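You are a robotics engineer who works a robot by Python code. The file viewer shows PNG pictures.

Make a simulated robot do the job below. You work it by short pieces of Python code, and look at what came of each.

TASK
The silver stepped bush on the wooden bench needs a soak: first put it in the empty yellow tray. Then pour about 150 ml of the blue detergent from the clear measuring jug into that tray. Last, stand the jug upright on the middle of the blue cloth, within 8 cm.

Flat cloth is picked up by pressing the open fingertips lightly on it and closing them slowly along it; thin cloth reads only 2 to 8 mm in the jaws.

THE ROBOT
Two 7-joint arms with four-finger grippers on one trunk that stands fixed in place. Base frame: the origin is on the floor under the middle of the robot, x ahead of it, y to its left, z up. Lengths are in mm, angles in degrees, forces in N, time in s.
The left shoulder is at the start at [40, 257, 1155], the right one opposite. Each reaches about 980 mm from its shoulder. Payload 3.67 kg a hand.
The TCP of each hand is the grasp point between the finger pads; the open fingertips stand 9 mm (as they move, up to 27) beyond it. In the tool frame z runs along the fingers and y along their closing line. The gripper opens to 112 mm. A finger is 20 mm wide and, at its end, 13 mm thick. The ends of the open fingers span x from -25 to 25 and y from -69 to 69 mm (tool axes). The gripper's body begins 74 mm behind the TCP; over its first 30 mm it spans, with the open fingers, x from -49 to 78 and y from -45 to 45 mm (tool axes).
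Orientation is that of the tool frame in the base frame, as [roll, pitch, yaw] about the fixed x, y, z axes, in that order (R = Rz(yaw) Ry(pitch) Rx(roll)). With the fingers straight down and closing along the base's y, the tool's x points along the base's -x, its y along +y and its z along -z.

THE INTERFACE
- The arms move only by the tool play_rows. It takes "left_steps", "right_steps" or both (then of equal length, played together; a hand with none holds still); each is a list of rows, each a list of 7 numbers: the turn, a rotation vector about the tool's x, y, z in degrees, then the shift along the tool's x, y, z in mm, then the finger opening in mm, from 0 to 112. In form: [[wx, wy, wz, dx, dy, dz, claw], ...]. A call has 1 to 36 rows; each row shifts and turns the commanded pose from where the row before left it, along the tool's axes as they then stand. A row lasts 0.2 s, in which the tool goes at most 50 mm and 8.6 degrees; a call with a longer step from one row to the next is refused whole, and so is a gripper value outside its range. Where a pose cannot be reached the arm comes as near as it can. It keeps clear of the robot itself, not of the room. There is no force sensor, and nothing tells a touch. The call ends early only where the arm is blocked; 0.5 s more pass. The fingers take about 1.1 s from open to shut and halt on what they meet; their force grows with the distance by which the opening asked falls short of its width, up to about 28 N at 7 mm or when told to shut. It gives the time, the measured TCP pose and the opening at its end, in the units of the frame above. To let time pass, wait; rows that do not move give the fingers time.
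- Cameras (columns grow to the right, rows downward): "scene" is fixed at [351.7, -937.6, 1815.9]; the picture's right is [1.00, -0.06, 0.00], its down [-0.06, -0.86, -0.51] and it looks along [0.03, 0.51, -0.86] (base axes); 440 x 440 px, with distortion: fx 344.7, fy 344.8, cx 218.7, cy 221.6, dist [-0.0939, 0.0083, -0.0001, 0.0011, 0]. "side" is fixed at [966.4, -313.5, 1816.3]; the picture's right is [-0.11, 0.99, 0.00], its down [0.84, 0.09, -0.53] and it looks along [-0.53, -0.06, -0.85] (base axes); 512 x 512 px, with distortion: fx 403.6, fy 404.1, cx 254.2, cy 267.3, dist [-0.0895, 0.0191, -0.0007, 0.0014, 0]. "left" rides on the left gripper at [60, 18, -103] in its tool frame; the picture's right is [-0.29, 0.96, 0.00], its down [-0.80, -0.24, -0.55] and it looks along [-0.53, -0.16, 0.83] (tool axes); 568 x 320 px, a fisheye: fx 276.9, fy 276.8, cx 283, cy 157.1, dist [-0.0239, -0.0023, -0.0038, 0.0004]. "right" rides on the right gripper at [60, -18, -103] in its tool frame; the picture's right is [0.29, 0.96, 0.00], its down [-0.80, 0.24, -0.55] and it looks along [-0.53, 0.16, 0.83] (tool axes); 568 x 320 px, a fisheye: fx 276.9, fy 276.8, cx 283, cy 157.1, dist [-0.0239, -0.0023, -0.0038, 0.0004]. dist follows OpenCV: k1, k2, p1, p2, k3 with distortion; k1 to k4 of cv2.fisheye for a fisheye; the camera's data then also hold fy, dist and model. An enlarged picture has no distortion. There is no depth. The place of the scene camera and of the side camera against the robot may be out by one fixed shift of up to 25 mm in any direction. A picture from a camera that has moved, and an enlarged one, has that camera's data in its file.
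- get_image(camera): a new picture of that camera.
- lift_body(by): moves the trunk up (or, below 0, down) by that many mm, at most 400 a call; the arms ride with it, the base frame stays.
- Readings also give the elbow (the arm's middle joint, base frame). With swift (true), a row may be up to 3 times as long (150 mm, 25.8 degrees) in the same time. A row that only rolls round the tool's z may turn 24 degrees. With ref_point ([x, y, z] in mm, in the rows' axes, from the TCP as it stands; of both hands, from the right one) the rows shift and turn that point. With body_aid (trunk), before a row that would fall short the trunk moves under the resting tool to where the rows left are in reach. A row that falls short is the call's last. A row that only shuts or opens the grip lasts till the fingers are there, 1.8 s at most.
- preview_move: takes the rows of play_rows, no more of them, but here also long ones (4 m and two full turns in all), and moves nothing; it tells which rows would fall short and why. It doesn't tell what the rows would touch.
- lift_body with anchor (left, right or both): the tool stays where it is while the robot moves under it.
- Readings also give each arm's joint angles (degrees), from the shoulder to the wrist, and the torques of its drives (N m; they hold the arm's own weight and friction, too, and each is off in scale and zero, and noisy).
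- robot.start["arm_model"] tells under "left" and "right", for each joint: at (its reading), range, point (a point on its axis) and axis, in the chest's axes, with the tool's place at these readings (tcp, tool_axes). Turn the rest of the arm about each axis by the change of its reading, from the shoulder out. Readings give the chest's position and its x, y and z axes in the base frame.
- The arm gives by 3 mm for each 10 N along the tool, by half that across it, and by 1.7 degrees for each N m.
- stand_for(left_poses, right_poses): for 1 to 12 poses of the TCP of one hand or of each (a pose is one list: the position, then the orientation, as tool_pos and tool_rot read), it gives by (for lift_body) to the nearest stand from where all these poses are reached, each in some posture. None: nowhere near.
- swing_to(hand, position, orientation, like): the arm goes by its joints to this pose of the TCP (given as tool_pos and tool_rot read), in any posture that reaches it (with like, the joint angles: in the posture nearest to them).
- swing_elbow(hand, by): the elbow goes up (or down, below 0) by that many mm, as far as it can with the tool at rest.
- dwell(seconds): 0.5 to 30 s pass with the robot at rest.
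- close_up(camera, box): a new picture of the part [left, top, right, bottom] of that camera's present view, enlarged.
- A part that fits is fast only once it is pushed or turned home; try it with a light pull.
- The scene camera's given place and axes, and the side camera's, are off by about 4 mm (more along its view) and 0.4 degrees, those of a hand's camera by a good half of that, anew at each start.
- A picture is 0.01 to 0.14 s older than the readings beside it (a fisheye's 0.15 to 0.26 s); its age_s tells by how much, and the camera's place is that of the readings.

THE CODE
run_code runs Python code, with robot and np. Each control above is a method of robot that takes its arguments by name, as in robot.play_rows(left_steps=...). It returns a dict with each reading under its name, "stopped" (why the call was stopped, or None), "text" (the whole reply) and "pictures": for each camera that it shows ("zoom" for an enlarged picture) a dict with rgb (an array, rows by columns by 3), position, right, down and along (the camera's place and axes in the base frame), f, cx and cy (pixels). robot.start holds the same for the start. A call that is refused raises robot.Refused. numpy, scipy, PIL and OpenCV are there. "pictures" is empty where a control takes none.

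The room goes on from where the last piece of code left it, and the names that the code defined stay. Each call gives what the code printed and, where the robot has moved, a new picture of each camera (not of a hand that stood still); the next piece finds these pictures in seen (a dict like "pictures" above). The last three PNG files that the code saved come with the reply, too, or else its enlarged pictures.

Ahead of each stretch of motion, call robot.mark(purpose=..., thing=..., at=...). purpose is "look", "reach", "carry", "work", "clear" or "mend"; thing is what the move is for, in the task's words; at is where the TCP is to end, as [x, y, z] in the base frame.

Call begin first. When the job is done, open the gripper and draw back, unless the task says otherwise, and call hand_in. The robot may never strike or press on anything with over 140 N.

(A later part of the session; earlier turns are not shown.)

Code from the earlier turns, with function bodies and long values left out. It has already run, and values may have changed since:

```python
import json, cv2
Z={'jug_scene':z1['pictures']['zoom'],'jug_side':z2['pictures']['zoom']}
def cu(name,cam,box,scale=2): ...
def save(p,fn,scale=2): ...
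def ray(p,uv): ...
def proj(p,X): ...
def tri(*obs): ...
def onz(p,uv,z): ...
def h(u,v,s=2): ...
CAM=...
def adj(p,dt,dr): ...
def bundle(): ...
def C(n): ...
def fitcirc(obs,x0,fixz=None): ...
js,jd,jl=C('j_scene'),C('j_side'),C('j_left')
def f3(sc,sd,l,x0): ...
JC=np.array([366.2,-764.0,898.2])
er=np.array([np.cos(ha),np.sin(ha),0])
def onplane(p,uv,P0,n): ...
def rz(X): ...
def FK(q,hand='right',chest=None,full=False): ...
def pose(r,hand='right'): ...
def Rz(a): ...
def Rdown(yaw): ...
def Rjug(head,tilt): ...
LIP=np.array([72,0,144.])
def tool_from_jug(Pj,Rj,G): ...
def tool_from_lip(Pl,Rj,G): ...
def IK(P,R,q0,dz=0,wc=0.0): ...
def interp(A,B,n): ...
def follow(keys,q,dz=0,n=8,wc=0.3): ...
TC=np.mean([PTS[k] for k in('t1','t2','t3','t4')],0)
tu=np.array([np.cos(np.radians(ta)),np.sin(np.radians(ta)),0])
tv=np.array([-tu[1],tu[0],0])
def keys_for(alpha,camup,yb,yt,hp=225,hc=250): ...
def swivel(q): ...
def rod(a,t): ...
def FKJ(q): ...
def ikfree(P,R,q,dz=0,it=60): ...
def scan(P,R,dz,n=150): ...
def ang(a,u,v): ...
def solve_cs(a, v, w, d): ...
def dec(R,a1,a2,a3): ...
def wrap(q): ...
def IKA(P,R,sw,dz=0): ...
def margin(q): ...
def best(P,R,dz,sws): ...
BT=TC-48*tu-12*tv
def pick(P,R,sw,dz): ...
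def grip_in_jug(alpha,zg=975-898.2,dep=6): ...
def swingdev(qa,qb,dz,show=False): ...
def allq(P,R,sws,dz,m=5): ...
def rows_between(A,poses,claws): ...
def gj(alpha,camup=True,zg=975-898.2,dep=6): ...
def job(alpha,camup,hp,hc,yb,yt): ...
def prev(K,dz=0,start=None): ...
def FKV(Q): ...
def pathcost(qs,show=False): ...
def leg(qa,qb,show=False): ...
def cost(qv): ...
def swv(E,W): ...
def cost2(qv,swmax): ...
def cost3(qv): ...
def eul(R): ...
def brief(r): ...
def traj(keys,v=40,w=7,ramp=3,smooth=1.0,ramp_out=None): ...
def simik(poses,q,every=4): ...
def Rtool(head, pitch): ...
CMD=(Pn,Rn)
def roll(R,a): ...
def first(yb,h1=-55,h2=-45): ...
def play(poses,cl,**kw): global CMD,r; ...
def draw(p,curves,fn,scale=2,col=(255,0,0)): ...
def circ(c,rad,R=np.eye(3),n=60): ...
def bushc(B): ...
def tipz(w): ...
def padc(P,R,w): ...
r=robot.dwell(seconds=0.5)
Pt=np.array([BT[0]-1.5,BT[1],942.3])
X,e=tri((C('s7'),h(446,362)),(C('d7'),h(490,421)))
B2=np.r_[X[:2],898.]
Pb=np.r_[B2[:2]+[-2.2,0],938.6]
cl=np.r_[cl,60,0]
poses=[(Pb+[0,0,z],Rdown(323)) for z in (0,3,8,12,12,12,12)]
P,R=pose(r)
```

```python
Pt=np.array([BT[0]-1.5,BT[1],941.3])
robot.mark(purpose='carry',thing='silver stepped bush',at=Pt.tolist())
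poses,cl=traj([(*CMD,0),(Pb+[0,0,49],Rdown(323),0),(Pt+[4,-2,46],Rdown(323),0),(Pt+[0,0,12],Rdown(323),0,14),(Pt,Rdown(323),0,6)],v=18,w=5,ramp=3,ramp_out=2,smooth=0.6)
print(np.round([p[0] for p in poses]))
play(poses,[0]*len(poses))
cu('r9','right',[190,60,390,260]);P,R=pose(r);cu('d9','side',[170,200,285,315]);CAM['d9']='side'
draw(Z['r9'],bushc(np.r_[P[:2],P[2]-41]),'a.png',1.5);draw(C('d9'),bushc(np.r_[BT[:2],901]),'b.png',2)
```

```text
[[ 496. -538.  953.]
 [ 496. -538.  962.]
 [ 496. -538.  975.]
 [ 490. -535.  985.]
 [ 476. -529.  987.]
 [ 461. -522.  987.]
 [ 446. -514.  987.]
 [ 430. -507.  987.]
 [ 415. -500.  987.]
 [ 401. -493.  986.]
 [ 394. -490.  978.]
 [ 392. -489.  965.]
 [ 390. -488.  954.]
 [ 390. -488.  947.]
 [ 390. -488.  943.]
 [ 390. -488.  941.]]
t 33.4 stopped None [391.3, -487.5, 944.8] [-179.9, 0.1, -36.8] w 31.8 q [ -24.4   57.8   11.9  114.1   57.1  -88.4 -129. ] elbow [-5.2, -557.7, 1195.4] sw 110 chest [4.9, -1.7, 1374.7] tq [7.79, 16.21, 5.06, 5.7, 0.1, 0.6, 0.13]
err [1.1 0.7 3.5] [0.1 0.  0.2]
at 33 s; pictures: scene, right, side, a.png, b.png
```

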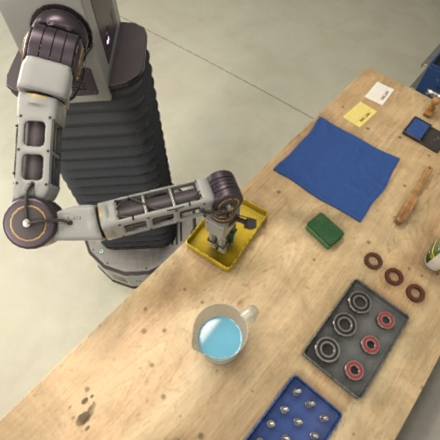

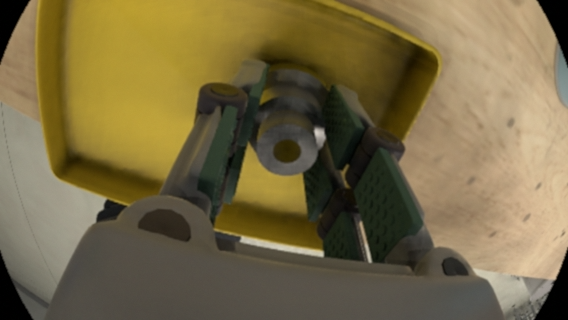

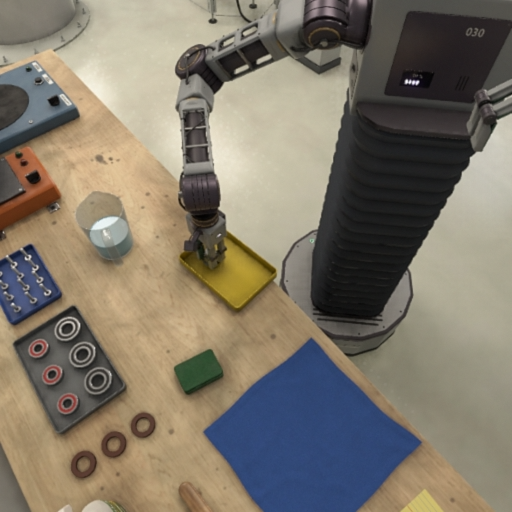

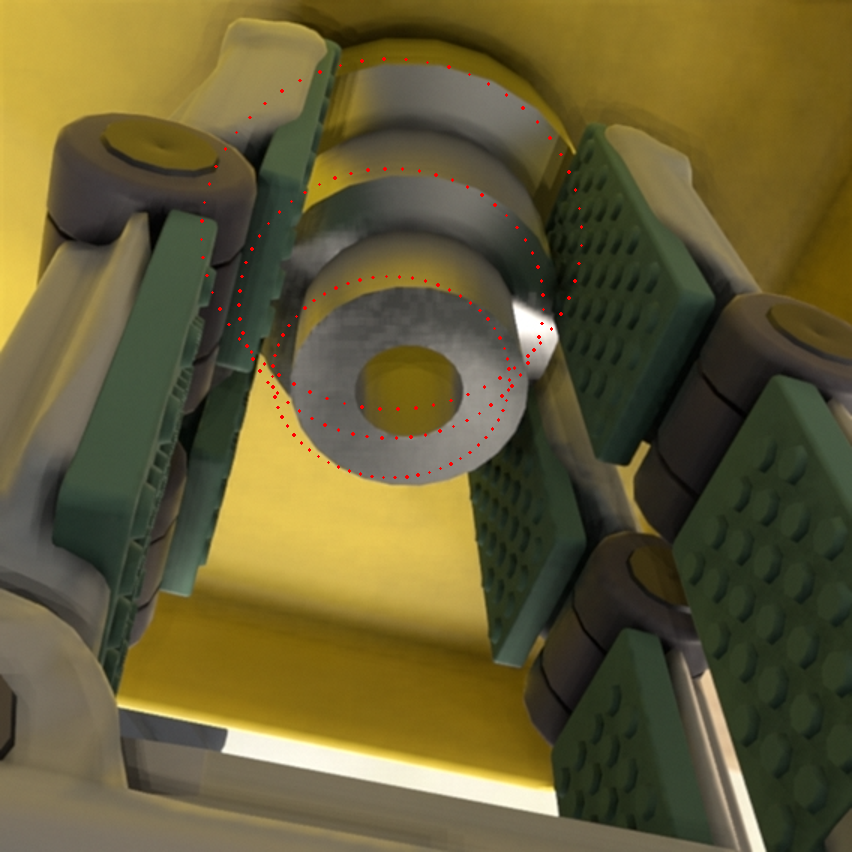

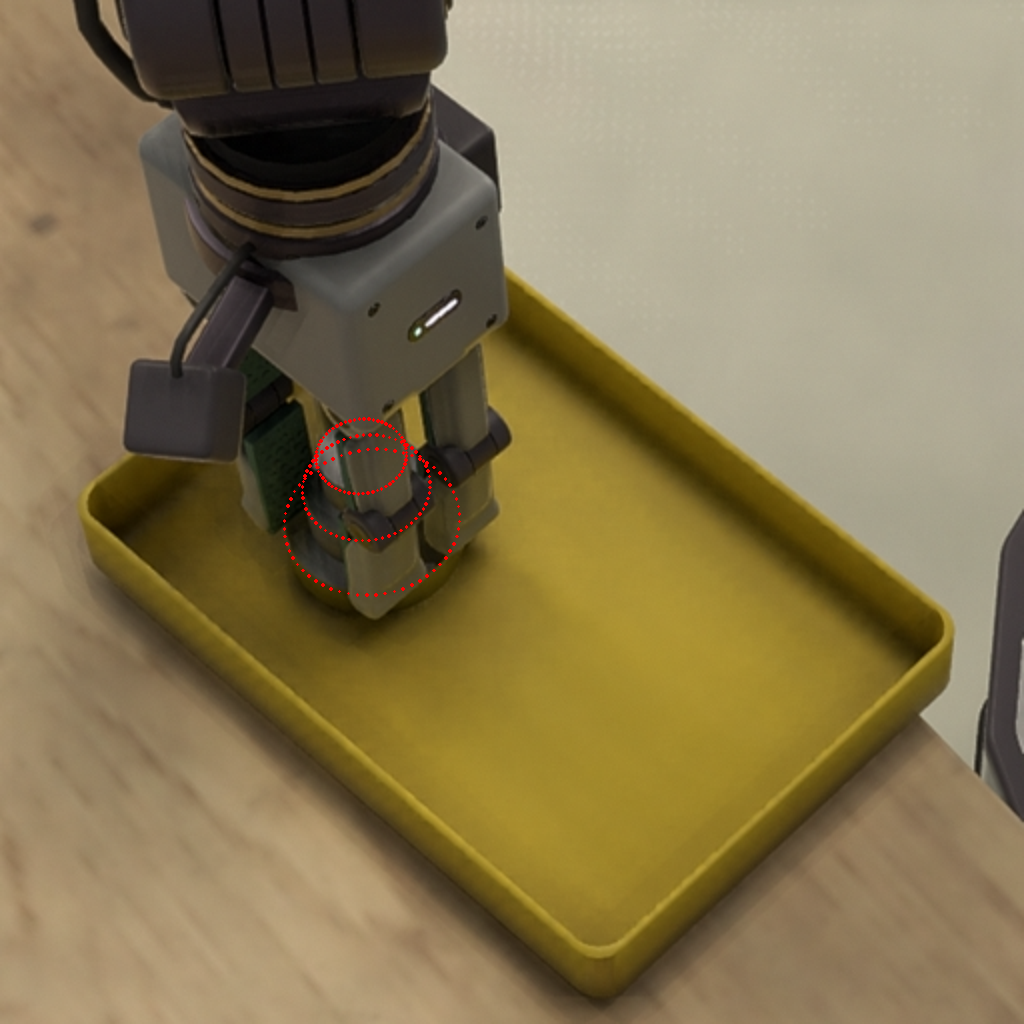

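```python
robot.mark(purpose='clear',thing='silver stepped bush',at=(Pt+[0,0,55]).tolist())
alpha=20;G=gj(alpha,True)
Pg,Rg=tool_from_jug(JC,Rjug(209.3,0),G);Ppre=Pg-62*Rg[:,2]+1.0*er
poses,cl=traj([(*CMD,58),(Pt+[0,0,58],Rdown(323),58,22),(np.array([397,-560,1012.]),Rtool(310,58),40),(Ppre,Rg,30)],v=30,w=7,ramp=2,ramp_out=3,smooth=0.8)
cl=[58 if i<5 else max(30,58-4*(i-4)) for i in range(len(poses))]
poses=[CMD]+poses;cl=[58]+cl
print(np.round([p[0] for p in poses]),cl)
print(robot.preview_move(right_steps=rows_between(CMD,poses,cl))['text'])
robot.play_rows(right_steps=[[0,0,0,0,0,0,58]])
robot.mark(purpose='reach',thing='clear measuring jug',at=Pg.tolist())
play(poses[1:],cl[1:])
```

```text
[[ 390. -488.  941.]
 [ 390. -488.  947.]
 [ 390. -488.  963.]
 [ 390. -489.  983.]
 [ 391. -495.  996.]
 [ 392. -507. 1002.]
 [ 393. -521. 1005.]
 [ 395. -535. 1008.]
 [ 396. -550. 1010.]
 [ 398. -565. 1010.]
 [ 402. -582. 1009.]
 [ 405. -600. 1007.]
 [ 409. -617. 1004.]
 [ 413. -635. 1002.]
 [ 416. -650. 1000.]
 [ 418. -658.  999.]
 [ 419. -661.  998.]] [58, 58, 58, 58, 58, 58, 54, 50, 46, 42, 38, 34, 30, 30, 30, 30, 30]
every row is in reach
t 37.8 stopped None [420.2, -659.6, 998.1] [-179.5, -69.9, -61.0] w 30.1 q [-35.8  44.4  14.3 114.8 -27.4 -66.8 -89. ] elbow [-77.8, -506.4, 1159.4] sw 114 chest [4.6, -2.5, 1373.4] tq [3.95, 14.48, 6.05, 9.75, -0.99, -0.08, 0.2]
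err [ 1.6  1.7 -0.2] [ 0.2 -0.1  0.2]
at 38 s; pictures: scene, right, side
```

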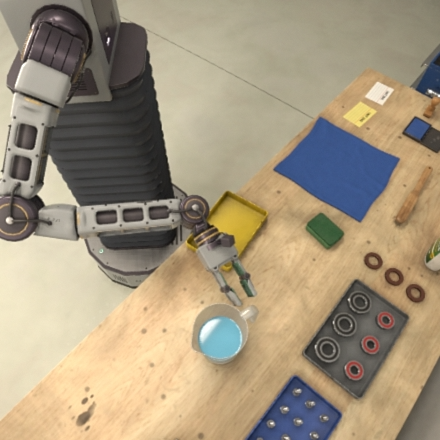

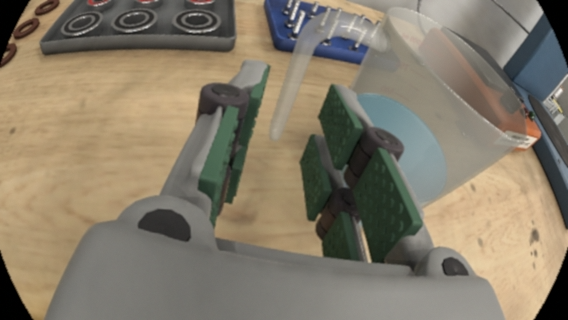

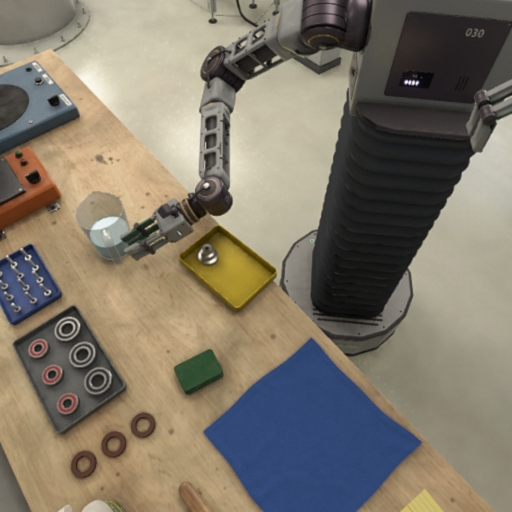

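```python
def jugc(Pj,Rj,lev=None):
    out=[circ([0,0,0],50.3),circ([0,0,145],59)]
    hb=[[-95+s_*6.5,0,z] for s_ in(-1,1) for z in np.linspace(32,122,19)];out.append(np.array(hb));out.append(np.array([LIP]))
    if lev: out.append(circ([0,0,lev],52.3,n=90))
    return [Pj+c@Rj.T for c in out]
P,R=pose(r)
cu('r10','right',[235,0,395,160]);cu('r11','right',[335,0,545,210]);cu('s10','scene',[190,270,290,370]);CAM['s10']='scene'
cv=jugc(JC,Rjug(209.3,0),62.4)
draw(Z['r10'],cv+padc(P,R,32),'a.png',2);draw(Z['r11'],cv,'b.png',2);draw(C('s10'),cv+padc(P,R,32),'c.png',2.3)
```

```text
at 38 s; pictures: a.png, b.png, c.png
```

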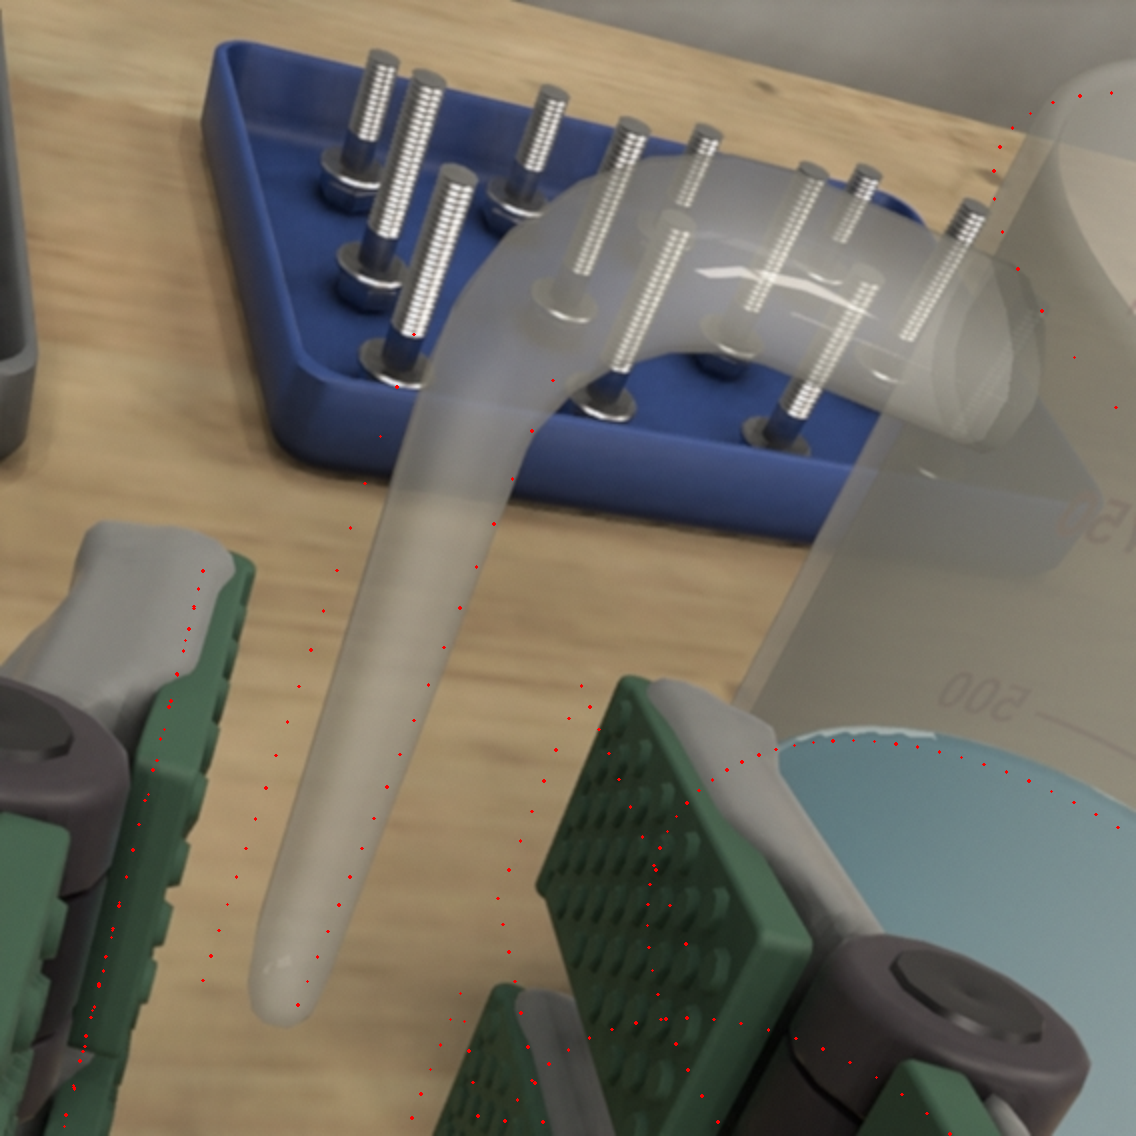

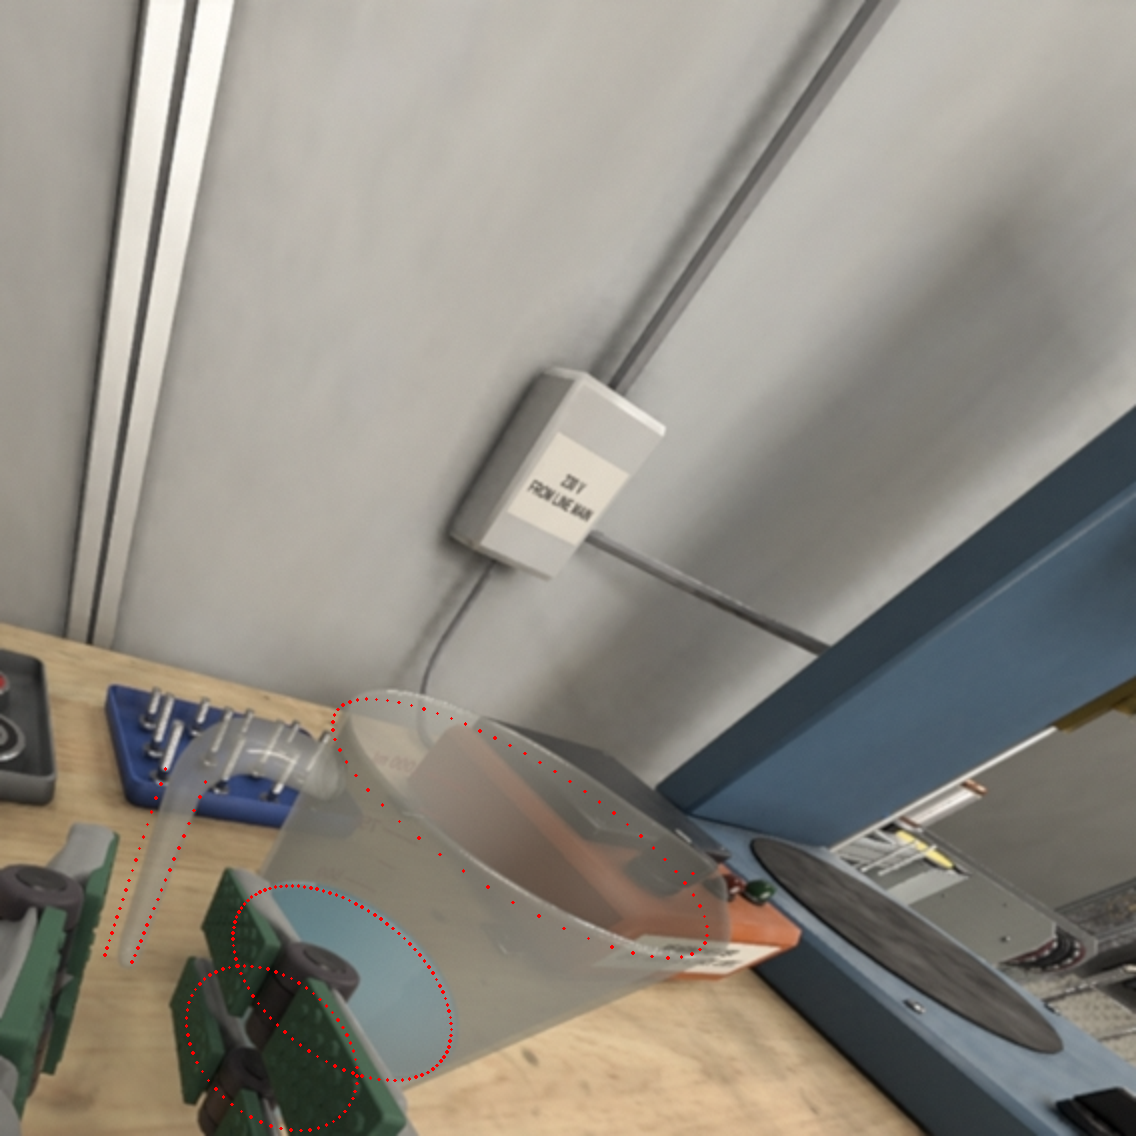

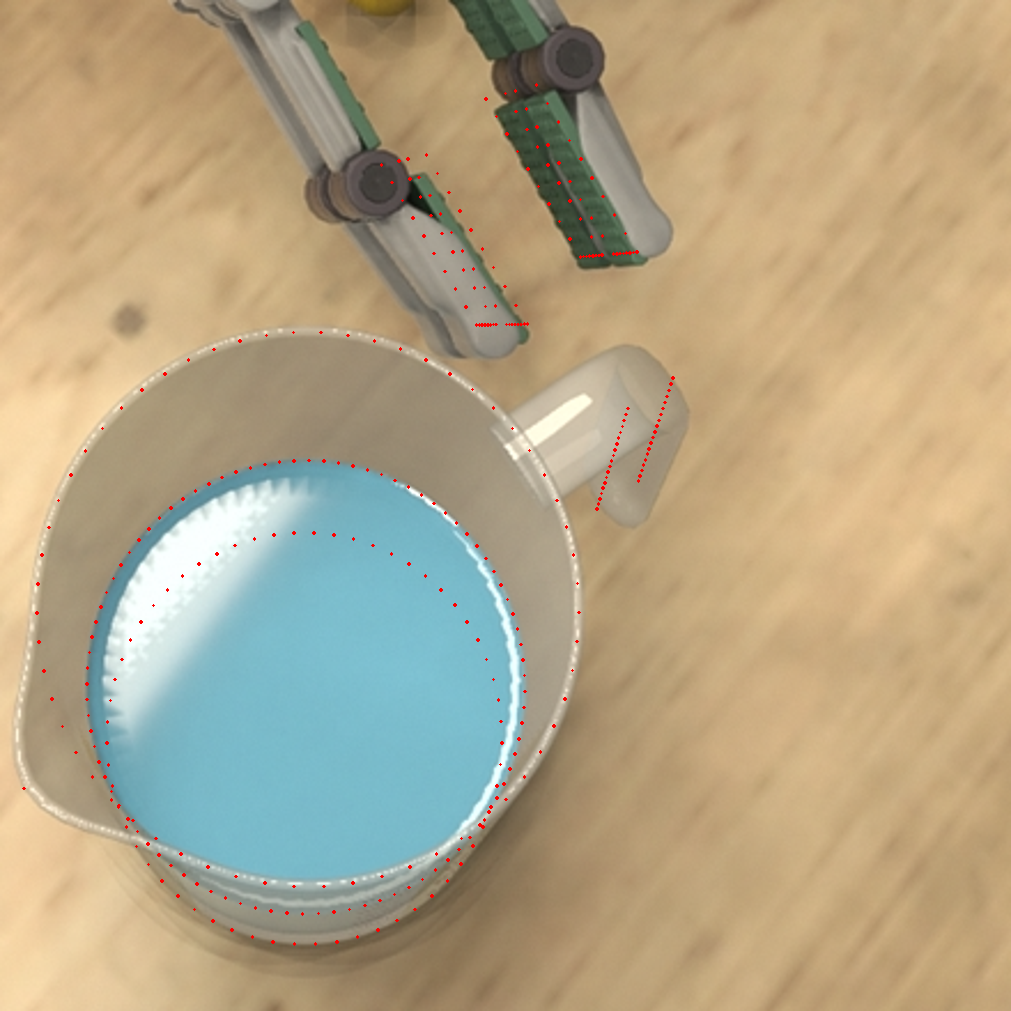

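```python
cu('r12','right',[365,35,445,135]);cu('d12','side',[68,203,112,247]);cu('s12','scene',[210,335,250,375]);CAM.update(d12='side',s12='scene')
def enh(p,fn,s=2,gain=3):
    im=p['rgb'].astype(float);b=cv2.GaussianBlur(im,(0,0),10);save(np.clip(b+gain*(cv2.GaussianBlur(im,(0,0),.8)-b),0,255).astype(np.uint8),fn,s)
enh(Z['r12'],'a.png');enh(Z['j_side'],'b.png');enh(Z['j_scene'],'c.png',2.5)
p=Z['r10'];print(R.T@(np.array(p['position'])-P), np.round(R.T@np.array([p['right'],p['down'],p['along']]).T*100))
```

```text
[  60.2  -16.3 -102.7] [[ 29. -80. -53.]
 [ 96.  24.  16.]
 [ -0. -55.  83.]]
at 38 s; pictures: a.png, b.png, c.png
```

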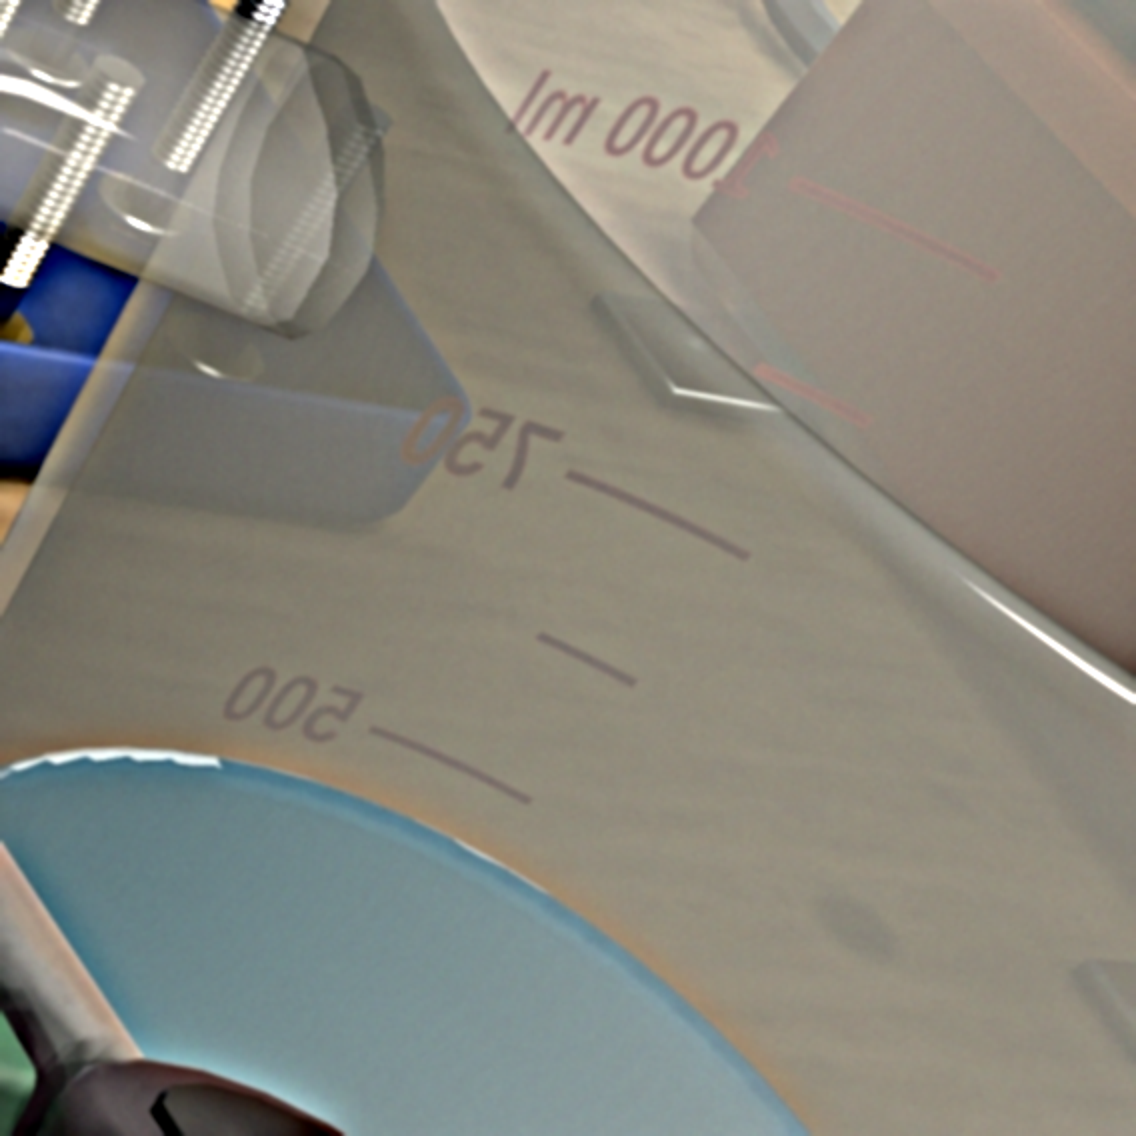

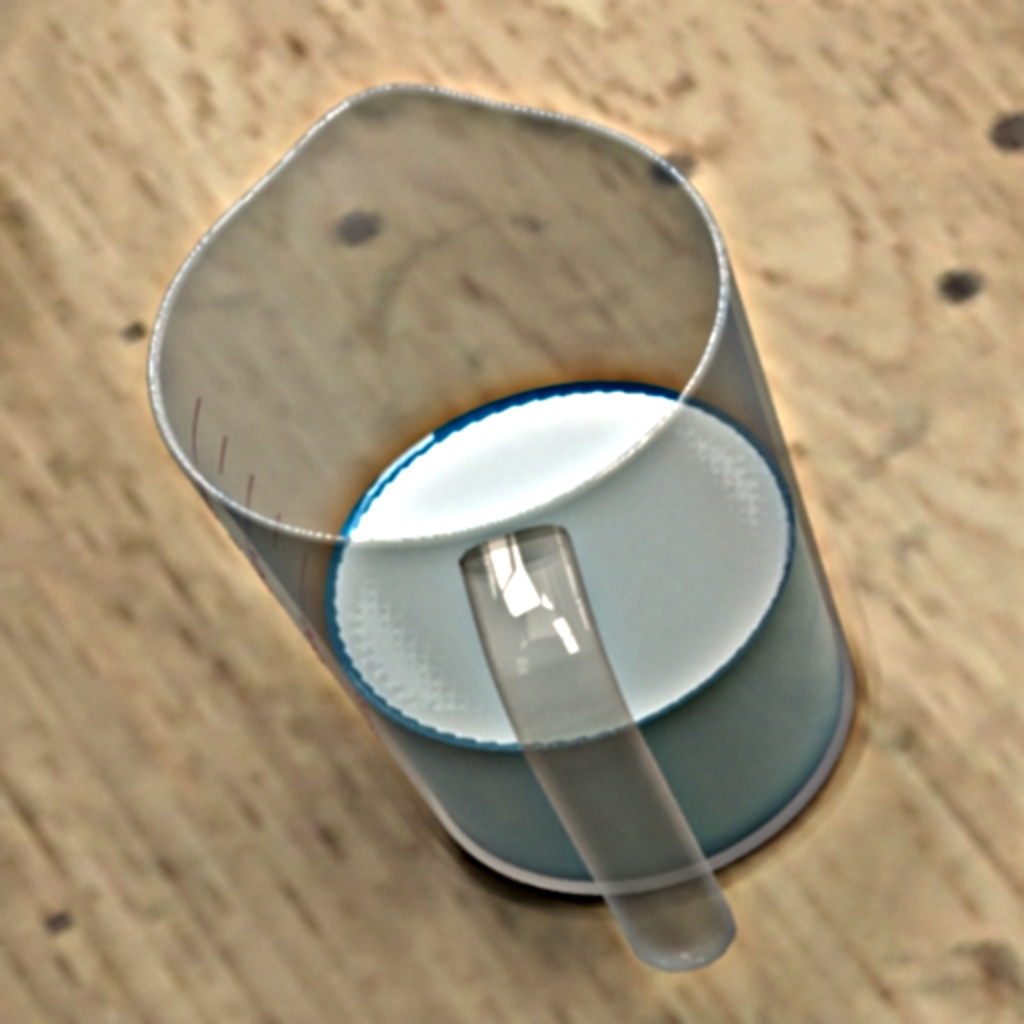

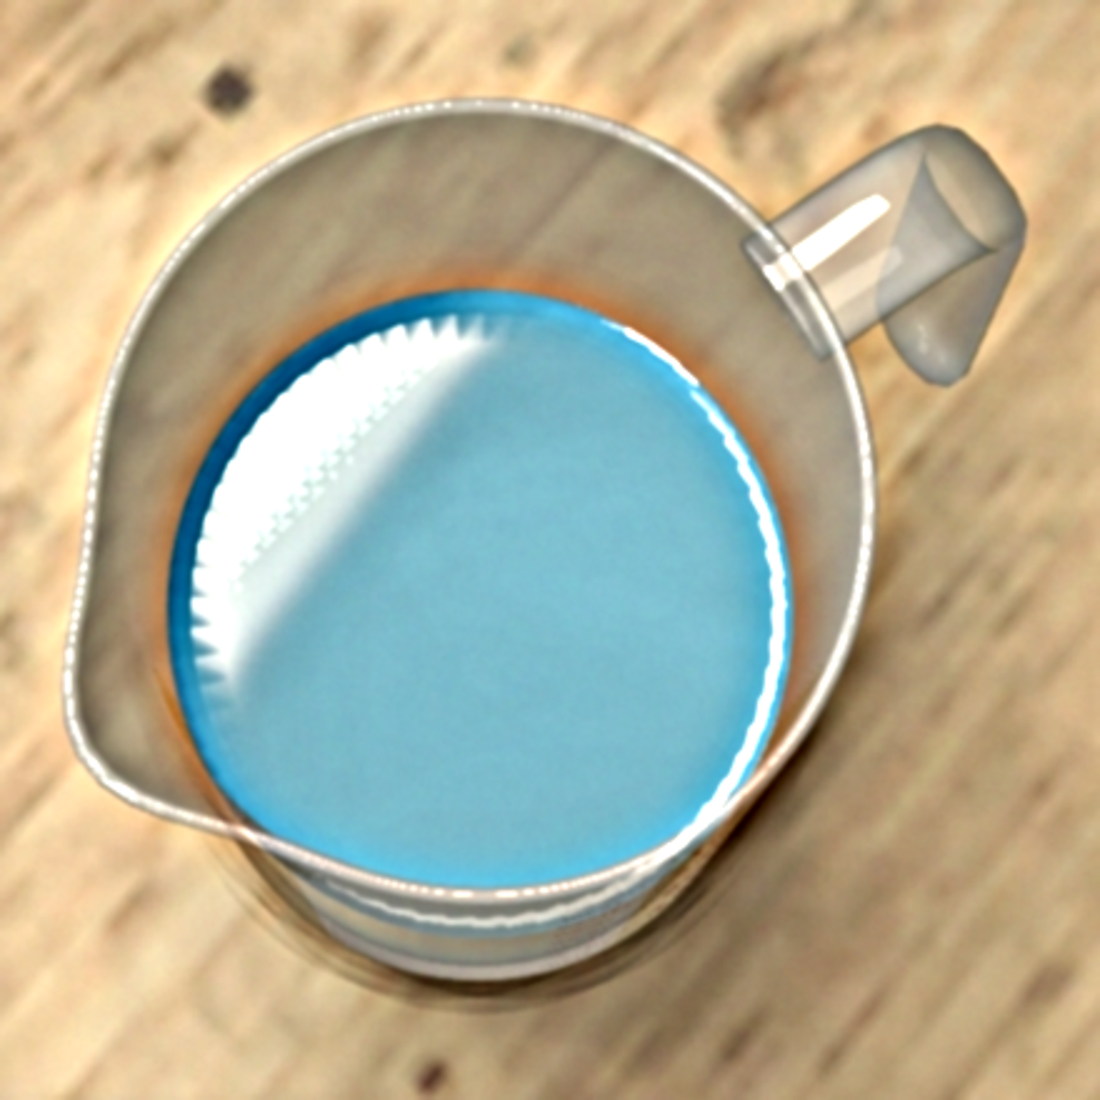

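```python
def ro(z): return 50.3+(60.0-50.3)*z/145
def ri(z): return ro(z)-2.0
def oncone(p,uv,Pj,Rj,rf,far=True):
    o,d=ray(p,uv);o=Rj.T@(o-Pj);d=Rj.T@d;r0=rf(0);k=rf(1)-rf(0)
    a=d[0]**2+d[1]**2-(k*d[2])**2;b=2*(o[0]*d[0]+o[1]*d[1]-k*d[2]*(r0+k*o[2]));c=o[0]**2+o[1]**2-(r0+k*o[2])**2
    D=b*b-4*a*c
    if D<0: return None
    t=sorted([(-b-np.sqrt(D))/(2*a),(-b+np.sqrt(D))/(2*a)]);return o+d*t[1 if far else 0]
Rj0=Rjug(209.3,0)
for n,qq in [(1000,[(795,184),(995,275)]),(875,[(757,371),(868,421)]),(750,[(570,474),(748,556)]),(625,[(540,636),(634,683)]),(500,[(372,730),(528,801)])]:
    print(n,[oncone(Z['r12'],h(*q),JC,Rj0,ro) for q in qq])
print('liq',[oncone(Z['r12'],h(*q),JC,Rj0,ri) for q in [(120,747),(300,778),(460,840),(600,925),(800,1115)]])
for n,qq in [(1000,[(200,398),(195,465)]),(875,[(226,437),(221,473)]),(750,[(252,475)]),(625,[(279,515)]),(500,[(306,555)])]:
    print('side',n,[oncone(jd,h(*q),JC,Rj0,ro) for q in qq])
def Vup(z,zb=3.5):
    zz=np.linspace(zb,z,200);return np.trapezoid(np.pi*ri(zz)**2,zz)/1000
print([(z,round(Vup(z))) for z in (40,45,50,55,60,62.4,65,70,80,95,110,120)])
```

```text
1000 [array([  6. ,  58.4, 125.3]), array([ 22.8,  54.1, 125.6])]
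875 [array([ 13.1,  56.3, 112.2]), array([ 22.5,  53.3, 112.6])]
750 [array([ 5.5, 56.7, 99.1]), array([22. , 52.5, 99.3])]
625 [array([12.5, 54.6, 85.4]), array([21.5, 51.7, 85.4])]
500 [array([ 5. , 54.8, 71.1]), array([20.9, 50.9, 71.3])]
liq [array([-18.6,  49.3,  65. ]), array([ 0.8, 52.7, 65.3]), array([17.3, 49.8, 65.9]), array([30.8, 42.8, 66.1]), array([47.1, 23.7, 66.1])]
side 1000 [array([ 21.2,  54.5, 122.4]), array([  2. ,  58.5, 123.4])]
side 875 [array([ 20.6,  53.8, 109.5]), array([ 10.9,  56.6, 109.5])]
side 750 [array([20.1, 53.1, 96.3])]
side 625 [array([19.6, 52.3, 82.4])]
side 500 [array([19. , 51.5, 68.1])]
[(40, 284), (45, 325), (50, 367), (55, 409), (60, 452), (62.4, 472), (65, 495), (70, 539), (80, 628), (95, 766), (110, 909), (120, 1008)]
at 38 s; pictures: none, as the robot has not moved
```

```python
def ri(z): return ro(z)-2.5
ZB=5.0
print([(z,round(Vup(z,ZB))) for z in (44,62.4,68.1,82.4,96.3,109.5,122.6)])
def Vplane(nrm,d):  # liquid where nrm.x<d, jug frame
    zz=np.linspace(ZB,145,400);rr=ri(zz);nh=np.hypot(nrm[0],nrm[1])+1e-9;c=np.clip((d-nrm[2]*zz)/nh/rr,-1,1)
    A=rr**2*(np.pi-np.arccos(c)+c*np.sqrt(1-c*c));return np.trapezoid(A,zz)/1000
def upj(t): return np.array([-np.sin(np.radians(t)),0,np.cos(np.radians(t))])
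for t in range(46,66,1):
    print(t,[round(Vplane(upj(t),upj(t)@np.array(L)+hd)) for L,hd in (([70,0,144.5],0),([70,0,144.5],3),([57.5,0,145],0))])
Pg2=Pg-2.0*Rg[:,2]
robot.mark(purpose='reach',thing='clear measuring jug',at=Pg2.tolist())
poses,cl=traj([(*CMD,30),(Pg2+0.8*er,Rg,30)],v=14,ramp=2,ramp_out=3,smooth=0)
play(poses,[30]*len(poses))
P,R=pose(r)
cu('s13','scene',[190,280,280,370]);CAM['s13']='scene';cu('d13','side',[63,185,163,285]);CAM['d13']='side'
cv=jugc(JC,Rj0,62.4);draw(C('s13'),cv,'a.png',2.3);draw(C('d13'),cv,'b.png',2)
```

```text
[(44, 300), (62.4, 452), (68.1, 501), (82.4, 626), (96.3, 752), (109.5, 876), (122.6, 1004)]
46 [551, 589, 671]
47 [530, 568, 653]
48 [508, 547, 635]
49 [485, 525, 616]
50 [462, 502, 596]
51 [438, 478, 576]
52 [414, 454, 555]
53 [391, 430, 533]
54 [367, 407, 510]
55 [344, 383, 488]
56 [322, 360, 465]
57 [300, 337, 442]
58 [279, 315, 420]
59 [258, 293, 398]
60 [238, 272, 376]
61 [219, 252, 355]
62 [200, 232, 334]
63 [182, 213, 313]
64 [164, 194, 293]
65 [148, 176, 274]
t 39.5 stopped None [446.8, -709.4, 979.0] [-179.5, -69.9, -61.0] w 30.1 q [-29.6  46.9  12.5 104.3 -25.6 -60.8 -88.1] elbow [-49.5, -519.6, 1151.3] sw 113 chest [4.9, -2.8, 1373.4] tq [5.82, 17.93, 6.45, 9.47, -0.85, -0.12, 0.13]
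err [0.7 1.2 1.3] [ 0.2 -0.1  0.2]
at 40 s; pictures: scene, right, side, a.png, b.png
```

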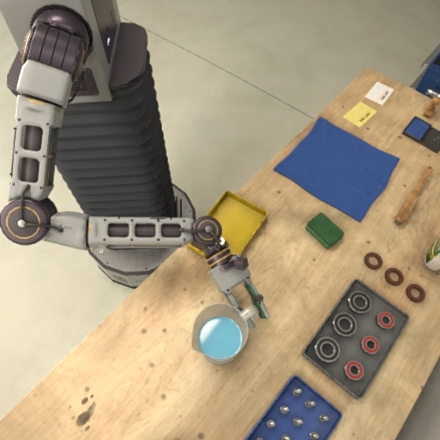

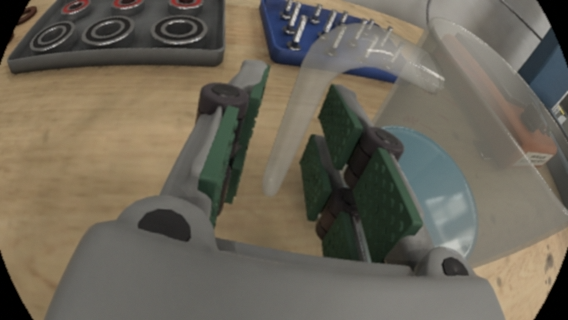

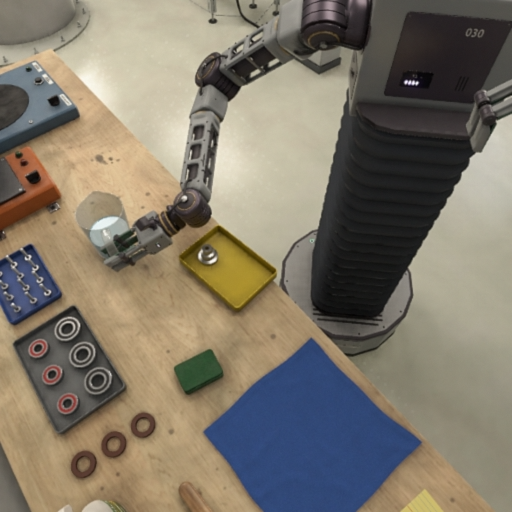

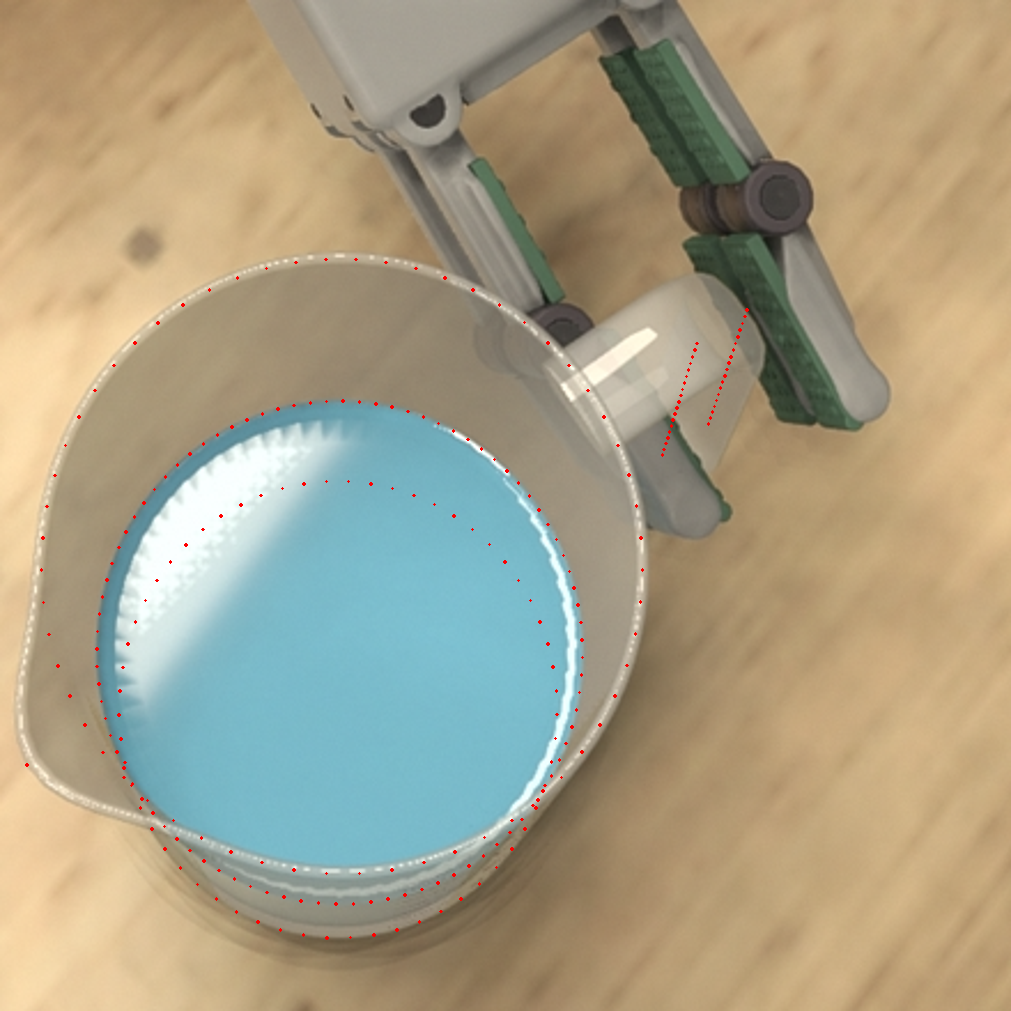

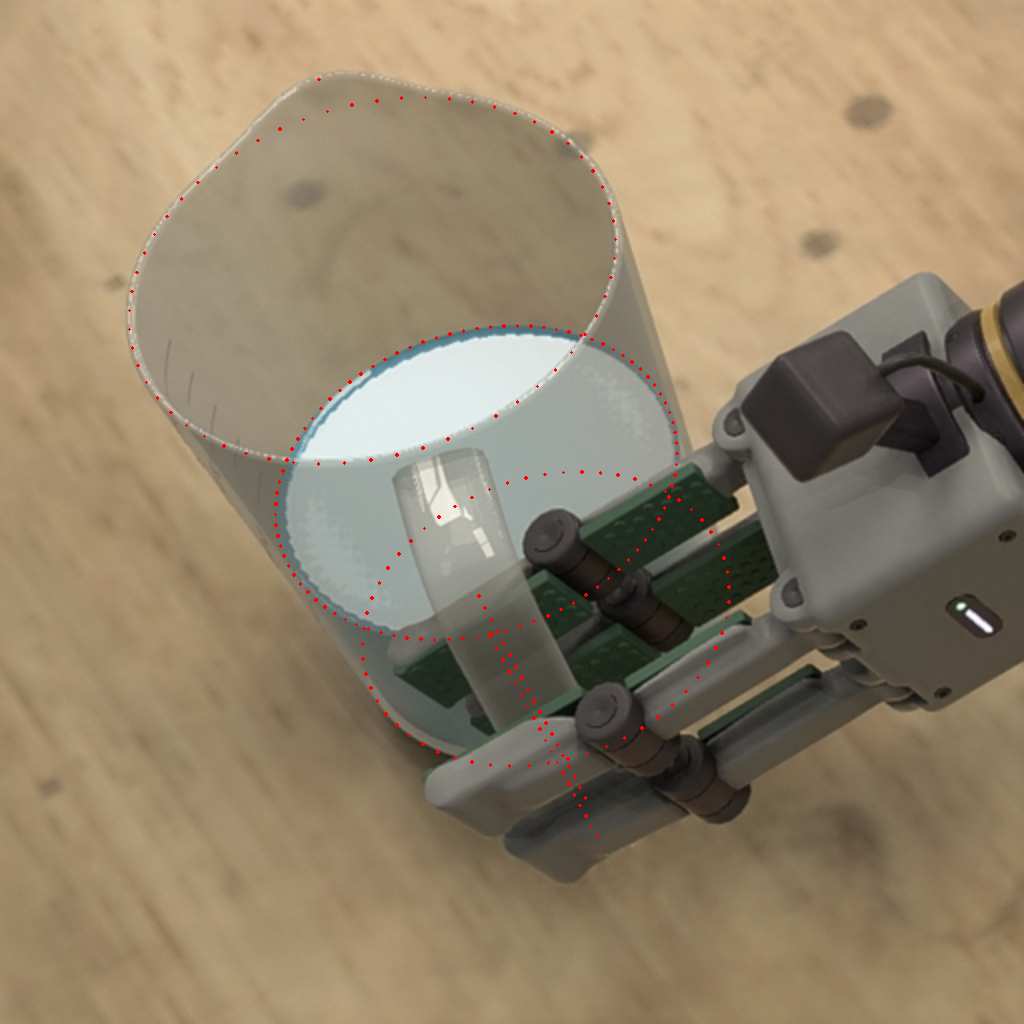

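```python
Pg3=Pg2-0.7*er
poses=[(Pg3,Rg),(Pg3,Rg)]
play(poses,[0,0])
rG=r
robot.mark(purpose='carry',thing='clear measuring jug',at=[580,-340,1095])
poses,cl=traj([(*CMD,0),(Pg3+[0,0,28],Rg,0)],v=7,ramp=3,ramp_out=3,smooth=0)
poses+=[poses[-1]]*2
play(poses,[0]*len(poses))
P,R=pose(r)
cu('s14','scene',[185,280,280,375]);CAM['s14']='scene';cu('d14','side',[55,175,160,280]);CAM['d14']='side'
PG,RG=pose(rG);Gm=(Rj0.T@(PG-JC),Rj0.T@RG)
def jug_from_tool(P,R,G): Rj=R@G[1].T;return P-Rj@G[0],Rj
cv=jugc(*jug_from_tool(P,R,Gm),62.4);draw(C('s14'),cv,'a.png',2.3);draw(C('d14'),cv,'b.png',2)
```

```text
t 40.2 stopped None [444.3, -711.8, 980.1] [177.1, -70.1, -57.7] w 9.7 q [-29.8  47.3  12.4 104.3 -25.3 -61.2 -89. ] elbow [-53.4, -520.6, 1155.8] sw 112 chest [4.5, -2.1, 1373.4] tq [6.25, 16.77, 5.88, 8.16, -0.37, -0.06, 0.53]
err [-0.5 -0.5  2.4] [-0.6  0.8  0.3]
t 42.1 stopped None [445.0, -711.4, 1005.7] [-179.3, -69.9, -61.2] w 9.7 q [-31.9  48.1  15.9 107.9 -22.4 -62.4 -90.5] elbow [-52.1, -522.9, 1162.9] sw 112 chest [4.5, -3.1, 1373.6] tq [7.68, 19.91, 8.37, 10.17, -1.96, -0.22, -0.26]
err [ 0.2 -0.1 -0. ] [ 0.2 -0.2  0.2]
at 42 s; pictures: scene, right, side, a.png, b.png
```

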